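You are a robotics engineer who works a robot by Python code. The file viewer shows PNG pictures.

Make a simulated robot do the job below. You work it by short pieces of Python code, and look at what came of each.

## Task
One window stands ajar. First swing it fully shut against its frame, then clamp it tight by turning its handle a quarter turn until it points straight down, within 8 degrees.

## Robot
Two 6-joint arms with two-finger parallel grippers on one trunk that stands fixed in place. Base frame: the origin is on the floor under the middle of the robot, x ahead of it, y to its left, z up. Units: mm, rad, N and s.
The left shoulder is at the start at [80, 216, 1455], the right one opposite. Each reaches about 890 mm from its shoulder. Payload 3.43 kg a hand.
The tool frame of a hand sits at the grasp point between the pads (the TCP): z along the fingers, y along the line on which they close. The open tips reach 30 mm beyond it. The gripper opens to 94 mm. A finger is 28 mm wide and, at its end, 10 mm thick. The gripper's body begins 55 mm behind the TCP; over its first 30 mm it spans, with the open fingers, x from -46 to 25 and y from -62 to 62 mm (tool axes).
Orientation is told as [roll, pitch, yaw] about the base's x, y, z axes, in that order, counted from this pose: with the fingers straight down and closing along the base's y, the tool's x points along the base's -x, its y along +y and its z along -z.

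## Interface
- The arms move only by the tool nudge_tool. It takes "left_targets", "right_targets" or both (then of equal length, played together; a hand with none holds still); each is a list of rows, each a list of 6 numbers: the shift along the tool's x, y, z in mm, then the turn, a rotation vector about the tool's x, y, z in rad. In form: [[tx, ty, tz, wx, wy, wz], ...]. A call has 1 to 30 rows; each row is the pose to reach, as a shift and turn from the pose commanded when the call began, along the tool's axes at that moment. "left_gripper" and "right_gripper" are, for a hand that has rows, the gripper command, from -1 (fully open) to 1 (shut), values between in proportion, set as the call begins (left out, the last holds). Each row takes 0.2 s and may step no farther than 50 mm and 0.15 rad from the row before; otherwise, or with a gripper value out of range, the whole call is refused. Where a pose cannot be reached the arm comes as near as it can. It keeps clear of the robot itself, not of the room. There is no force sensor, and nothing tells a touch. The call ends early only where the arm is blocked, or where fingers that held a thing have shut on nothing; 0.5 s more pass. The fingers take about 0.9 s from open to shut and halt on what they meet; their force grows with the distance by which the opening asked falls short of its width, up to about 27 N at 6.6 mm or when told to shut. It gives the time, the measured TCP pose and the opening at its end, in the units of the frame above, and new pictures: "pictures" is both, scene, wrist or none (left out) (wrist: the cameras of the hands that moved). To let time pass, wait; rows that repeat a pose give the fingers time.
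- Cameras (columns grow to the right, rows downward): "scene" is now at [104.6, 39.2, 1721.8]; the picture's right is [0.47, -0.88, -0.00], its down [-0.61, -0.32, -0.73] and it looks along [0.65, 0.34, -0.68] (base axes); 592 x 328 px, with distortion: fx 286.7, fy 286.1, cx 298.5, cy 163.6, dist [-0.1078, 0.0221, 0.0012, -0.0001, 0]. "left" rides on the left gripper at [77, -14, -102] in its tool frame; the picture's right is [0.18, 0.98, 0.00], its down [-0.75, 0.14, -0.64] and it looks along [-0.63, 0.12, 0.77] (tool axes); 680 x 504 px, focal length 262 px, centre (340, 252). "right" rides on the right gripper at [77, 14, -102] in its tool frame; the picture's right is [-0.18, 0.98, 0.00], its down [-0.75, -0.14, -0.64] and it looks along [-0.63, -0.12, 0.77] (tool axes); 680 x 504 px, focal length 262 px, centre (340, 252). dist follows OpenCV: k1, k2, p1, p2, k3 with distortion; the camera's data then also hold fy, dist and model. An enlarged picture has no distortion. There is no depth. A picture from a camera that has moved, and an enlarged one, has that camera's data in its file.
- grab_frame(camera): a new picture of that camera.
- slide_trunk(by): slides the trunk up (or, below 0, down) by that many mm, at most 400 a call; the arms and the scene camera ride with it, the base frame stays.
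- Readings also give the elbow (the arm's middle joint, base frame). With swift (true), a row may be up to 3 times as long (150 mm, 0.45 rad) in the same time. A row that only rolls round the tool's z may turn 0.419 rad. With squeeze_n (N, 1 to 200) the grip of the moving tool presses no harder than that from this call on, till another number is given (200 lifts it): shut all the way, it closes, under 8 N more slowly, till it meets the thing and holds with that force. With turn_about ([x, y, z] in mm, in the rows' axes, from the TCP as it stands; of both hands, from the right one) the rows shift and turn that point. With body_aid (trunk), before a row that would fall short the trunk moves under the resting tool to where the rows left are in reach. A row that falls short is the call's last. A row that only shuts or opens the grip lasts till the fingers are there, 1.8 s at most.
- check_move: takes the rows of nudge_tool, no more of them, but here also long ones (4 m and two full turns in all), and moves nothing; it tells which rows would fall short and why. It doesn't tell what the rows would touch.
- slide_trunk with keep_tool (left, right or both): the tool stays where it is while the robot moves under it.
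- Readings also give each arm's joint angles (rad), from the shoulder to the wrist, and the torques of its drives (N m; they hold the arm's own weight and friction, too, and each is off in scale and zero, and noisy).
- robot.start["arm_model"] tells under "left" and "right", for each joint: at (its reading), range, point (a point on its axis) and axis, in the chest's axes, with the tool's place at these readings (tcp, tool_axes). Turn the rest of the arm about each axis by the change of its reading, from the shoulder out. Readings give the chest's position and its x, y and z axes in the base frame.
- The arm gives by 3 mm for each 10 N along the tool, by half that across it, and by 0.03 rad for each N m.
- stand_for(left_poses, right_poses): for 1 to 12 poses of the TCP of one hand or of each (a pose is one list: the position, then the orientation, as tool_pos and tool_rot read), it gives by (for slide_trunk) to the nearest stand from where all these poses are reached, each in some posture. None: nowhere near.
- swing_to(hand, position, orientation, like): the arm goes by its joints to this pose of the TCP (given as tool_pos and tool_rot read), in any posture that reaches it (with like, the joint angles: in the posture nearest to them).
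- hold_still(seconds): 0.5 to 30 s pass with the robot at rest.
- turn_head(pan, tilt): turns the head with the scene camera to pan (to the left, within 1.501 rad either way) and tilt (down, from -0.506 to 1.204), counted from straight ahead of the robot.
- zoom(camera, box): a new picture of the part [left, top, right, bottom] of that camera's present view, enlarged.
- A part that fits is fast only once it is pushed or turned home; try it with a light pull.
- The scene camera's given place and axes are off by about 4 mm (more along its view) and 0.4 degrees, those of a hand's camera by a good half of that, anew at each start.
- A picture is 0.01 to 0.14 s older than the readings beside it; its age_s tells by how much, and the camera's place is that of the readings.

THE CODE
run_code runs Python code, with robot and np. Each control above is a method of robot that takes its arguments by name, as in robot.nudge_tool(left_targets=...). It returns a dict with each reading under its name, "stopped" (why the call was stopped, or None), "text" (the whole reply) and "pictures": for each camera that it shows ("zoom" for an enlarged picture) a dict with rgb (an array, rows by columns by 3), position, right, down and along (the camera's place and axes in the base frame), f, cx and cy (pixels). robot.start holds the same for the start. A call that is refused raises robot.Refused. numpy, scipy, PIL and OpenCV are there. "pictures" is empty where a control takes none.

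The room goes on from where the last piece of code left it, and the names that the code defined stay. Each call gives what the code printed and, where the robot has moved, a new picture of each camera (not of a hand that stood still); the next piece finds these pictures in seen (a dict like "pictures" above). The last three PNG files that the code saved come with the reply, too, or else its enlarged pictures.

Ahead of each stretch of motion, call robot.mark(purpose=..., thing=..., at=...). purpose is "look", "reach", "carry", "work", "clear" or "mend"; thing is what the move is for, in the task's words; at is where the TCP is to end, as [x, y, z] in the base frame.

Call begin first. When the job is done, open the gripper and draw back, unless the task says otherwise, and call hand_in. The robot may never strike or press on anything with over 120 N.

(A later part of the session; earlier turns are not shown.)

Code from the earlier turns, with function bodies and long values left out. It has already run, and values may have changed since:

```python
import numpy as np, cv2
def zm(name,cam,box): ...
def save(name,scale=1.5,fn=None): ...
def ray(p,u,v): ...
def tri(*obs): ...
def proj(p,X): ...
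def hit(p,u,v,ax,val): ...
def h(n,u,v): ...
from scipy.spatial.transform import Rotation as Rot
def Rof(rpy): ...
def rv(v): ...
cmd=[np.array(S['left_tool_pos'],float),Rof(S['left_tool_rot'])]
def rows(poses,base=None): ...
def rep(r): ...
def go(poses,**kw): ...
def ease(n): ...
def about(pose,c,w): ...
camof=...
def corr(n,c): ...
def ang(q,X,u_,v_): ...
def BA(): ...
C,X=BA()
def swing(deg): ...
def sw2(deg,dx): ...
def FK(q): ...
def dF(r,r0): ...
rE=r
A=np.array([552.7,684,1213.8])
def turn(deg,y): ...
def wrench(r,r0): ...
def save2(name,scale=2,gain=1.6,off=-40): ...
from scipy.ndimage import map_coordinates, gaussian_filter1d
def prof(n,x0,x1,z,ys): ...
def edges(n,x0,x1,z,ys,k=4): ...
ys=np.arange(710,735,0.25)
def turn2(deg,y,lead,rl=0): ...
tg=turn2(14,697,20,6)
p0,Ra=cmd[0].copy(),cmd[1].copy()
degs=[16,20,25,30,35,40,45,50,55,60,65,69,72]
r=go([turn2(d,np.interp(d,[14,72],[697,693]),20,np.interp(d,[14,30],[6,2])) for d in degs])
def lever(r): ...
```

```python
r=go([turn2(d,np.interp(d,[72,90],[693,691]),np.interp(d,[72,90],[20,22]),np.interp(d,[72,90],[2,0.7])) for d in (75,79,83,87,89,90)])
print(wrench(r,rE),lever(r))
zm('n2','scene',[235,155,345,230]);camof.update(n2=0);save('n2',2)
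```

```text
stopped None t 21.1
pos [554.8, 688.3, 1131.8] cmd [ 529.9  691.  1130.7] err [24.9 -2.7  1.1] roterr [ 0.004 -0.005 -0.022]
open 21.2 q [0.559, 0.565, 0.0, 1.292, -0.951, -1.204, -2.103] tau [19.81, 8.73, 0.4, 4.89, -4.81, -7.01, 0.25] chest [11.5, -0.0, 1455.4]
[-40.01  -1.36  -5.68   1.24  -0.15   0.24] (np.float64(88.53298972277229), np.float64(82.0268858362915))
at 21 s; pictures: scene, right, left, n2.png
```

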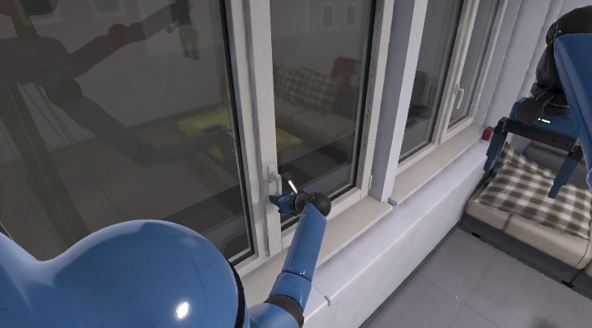

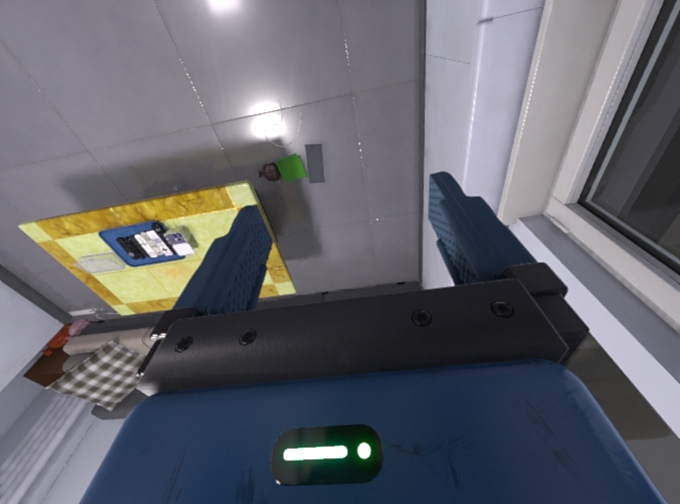

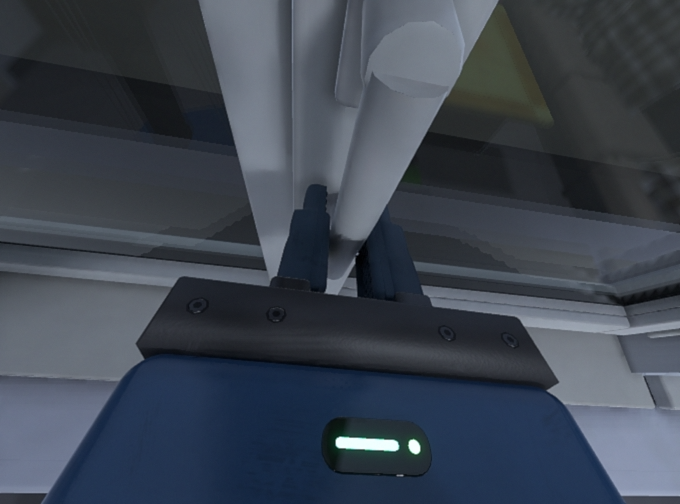

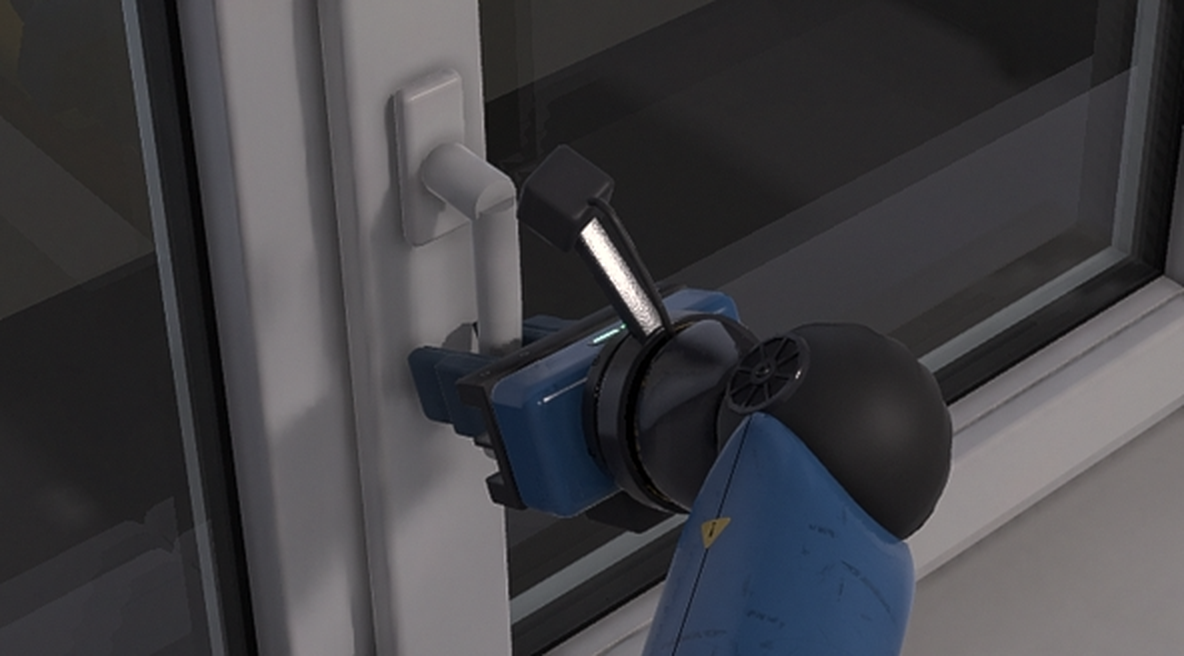

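```python
p0,Ra=cmd[0].copy(),cmd[1].copy()
p1=np.array([554.3,683,1131.5]);Rb=turn(89,0)[1];w=Rot.from_matrix(Rb@Ra.T).as_rotvec()
robot.mark(purpose='work',thing='window handle',at=p1.tolist())
r=go([(p0+(p1-p0)*k,rv(w*k)@Ra) for k in (0.3,0.7,1)])
print(wrench(r,rE),lever(r))
```

```text
stopped None t 22.1
pos [553.4, 687.4, 1130.9] cmd [ 554.3  683.  1131.5] err [-0.9  4.4 -0.6] roterr [-0.006  0.01  -0.003]
open 20.9 q [0.538, 0.599, 0.0, 1.225, -0.969, -1.216, -2.051] tau [-0.7, 22.48, 0.11, 7.18, -1.35, 0.36, 0.31] chest [0.2, 1.7, 1454.7]
[ 4.54 -1.95 -2.33  1.2   0.19  1.07] (np.float64(89.51621118824299), np.float64(82.90295531523576))
at 22 s; pictures: scene, right, left
```

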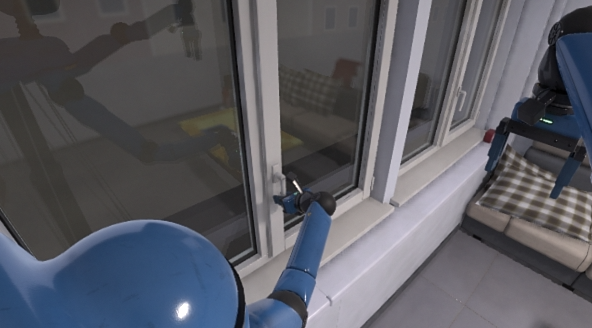

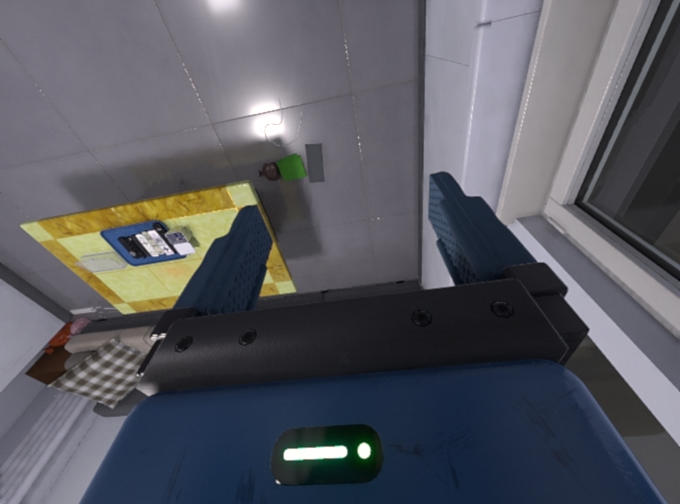

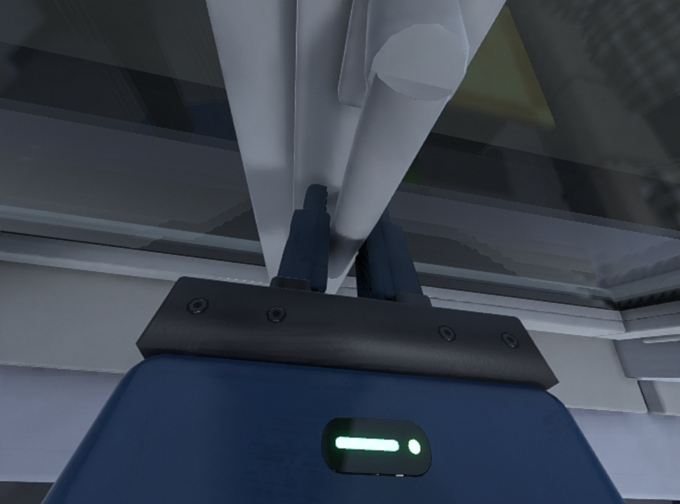

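```python
p0,Ra=cmd[0].copy(),cmd[1].copy()
p1=p0+np.array([0,-170,35])
path=[(p0+(p1-p0)*k,Ra) for k in (0.06,0.2,0.4,0.62,0.82,0.95,1)]
print(robot.check_move(left_targets=rows(path))['text'])
robot.mark(purpose='clear',thing='window handle',at=p1.tolist())
r=go([(p0,Ra)],left_gripper=-1)
r=go(path)
zm('o1','scene',[235,155,345,230]);zm('o2','scene',[255,225,325,265]);zm('o3','scene',[310,175,400,225]);zm('o4','left',[220,0,460,220])
camof.update(o1=0,o2=0,o3=0,o4=2);save('o1',2);save('o4',1.5)
for a in [('o2',475,500),('o2',525,565),('o2',585,605),('o3',850,880),('o3',920,960),('o3',1020,1060)]: edges(*a,825,np.arange(710,735,0.25),3)
```

```text
every row is in reach
stopped None t 23.7
pos [552.9, 681.7, 1132.3] cmd [ 554.3  683.  1131.5] err [-1.4 -1.3  0.8] roterr [-0.003 -0.005 -0.005]
open 93.8 q [0.539, 0.585, 0.0, 1.246, -0.965, -1.213, -2.046] tau [0.01, 19.62, 0.01, 6.25, -0.89, 0.56, 0.13] chest [1.0, 1.1, 1454.3]
stopped None t 25.4
pos [554.0, 514.0, 1167.0] cmd [ 554.3  513.  1166.5] err [-0.3  1.   0.5] roterr [-0.003 -0.005 -0.005]
open 93.8 q [0.236, 0.431, 0.0, 1.616, -1.07, -1.567, -2.08] tau [0.29, 17.34, -0.01, 5.29, -1.0, 0.54, 0.08] chest [0.9, 1.1, 1454.3]
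o2 475 500 [(712.5, -3.6), (714.75, -1.4), (718.0, 6.2)]
o2 525 565 [(712.75, -0.8), (718.0, 4.0), (722.5, 2.1)]
o2 585 605 [(712.0, -0.9), (717.75, 4.0), (722.25, 1.2)]
o3 850 880 [(713.25, 1.8), (715.25, -1.0), (724.25, 1.6)]
o3 920 960 [(712.5, 0.9), (724.25, -0.8), (726.0, 0.9)]
o3 1020 1060 [(711.5, -0.9), (717.0, 5.2), (722.75, 0.9)]
at 25 s; pictures: scene, left, o1.png, o4.png
```

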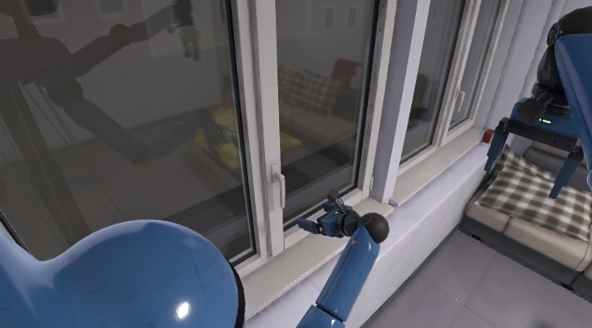

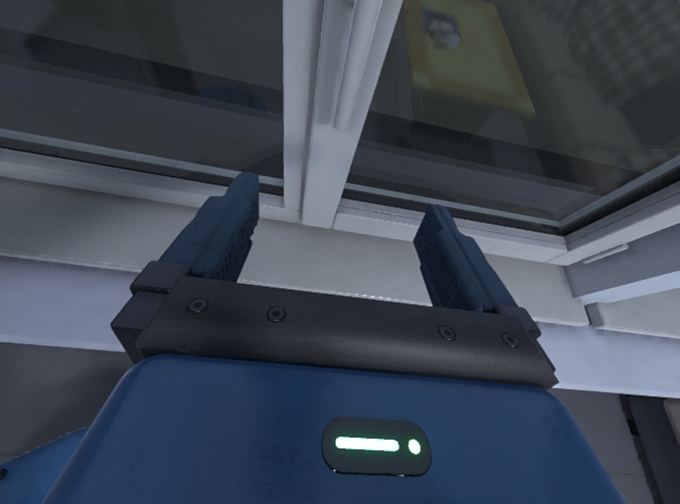

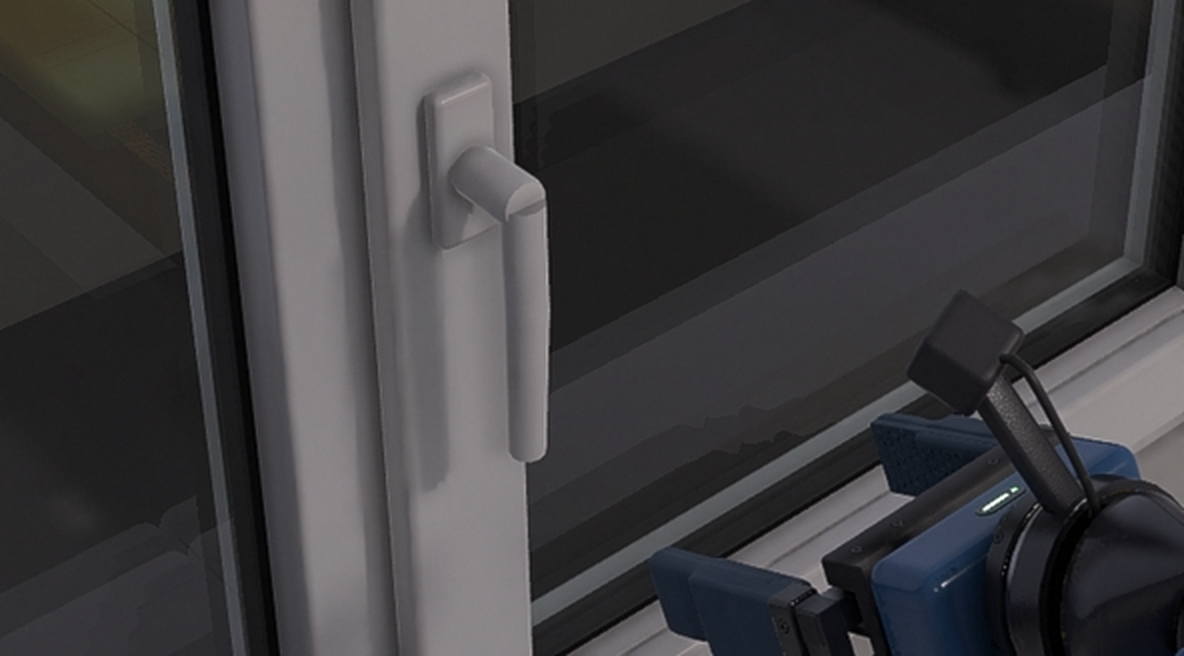

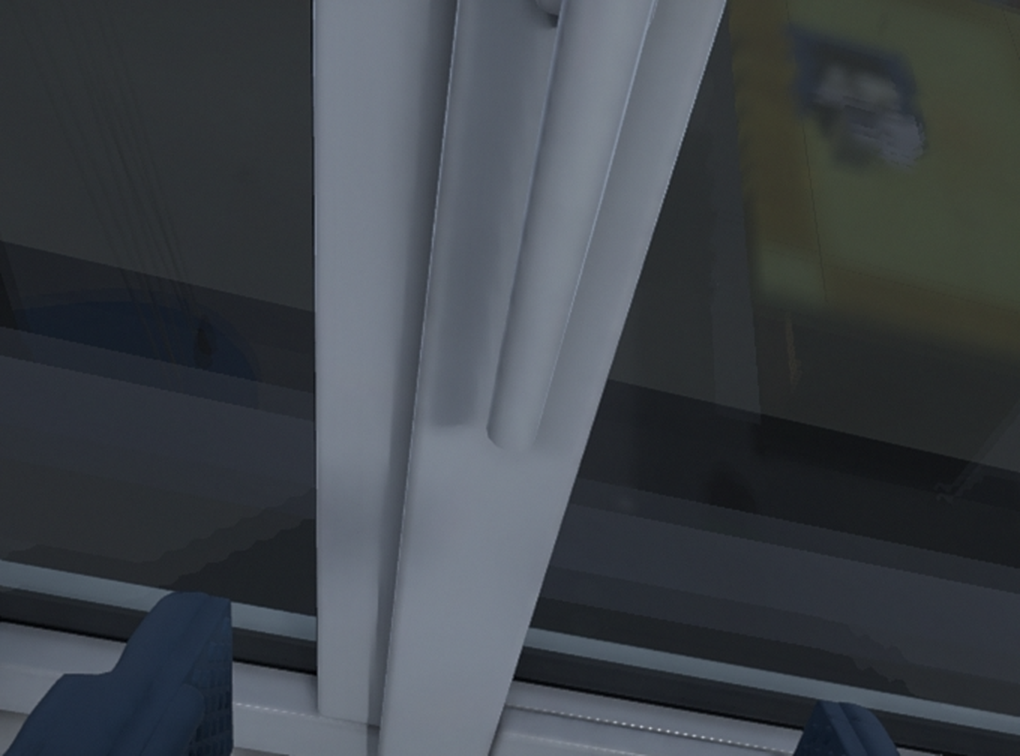

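```python
for a in [('o2',595,640),('o2',650,690),('o3',950,980),('o3',1020,1060)]: edges(*a,883,np.arange(735,775,.25),3)
a=hit(corr('o1',C),524/2,205/2,1,683);b=hit(corr('o1',C),528/2,450/2,1,686)
print(a,b,np.degrees(np.arctan2(b[0]-a[0],a[2]-b[2])))
a=hit(corr('o4',C),608/1.5,3/1.5,1,683);b=hit(corr('o4',C),512/1.5,432/1.5,1,686)
print(a,b,np.degrees(np.arctan2(b[0]-a[0],a[2]-b[2])))
save2('o2',2,2.0,-90)
```

```text
o2 595 640 [(737.0, -2.8), (741.0, 5.6), (757.5, -8.0)]
o2 650 690 [(737.0, -1.8), (740.75, 3.1), (742.5, -2.5)]
o3 950 980 [(737.75, -2.5), (741.25, 3.1), (758.25, -8.1)]
o3 1020 1060 [(738.0, -2.3), (741.25, 3.2), (758.25, -10.6)]
[ 553.2  683.  1214.5] [ 553.4  686.  1094.6] 0.09557252105583601
[ 555.7  683.  1197.2] [ 556.   686.  1095.9] 0.16968098324785844
at 25 s; pictures: o2.png
```

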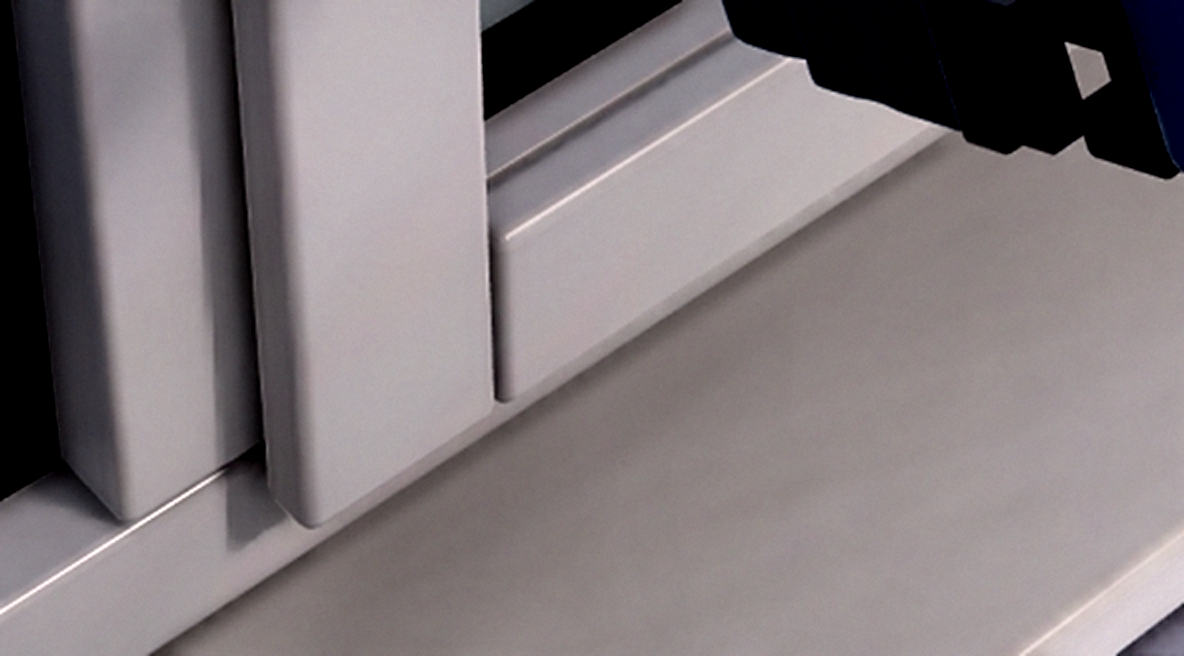

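Request:
hand_in()

```text
Handed in.
```

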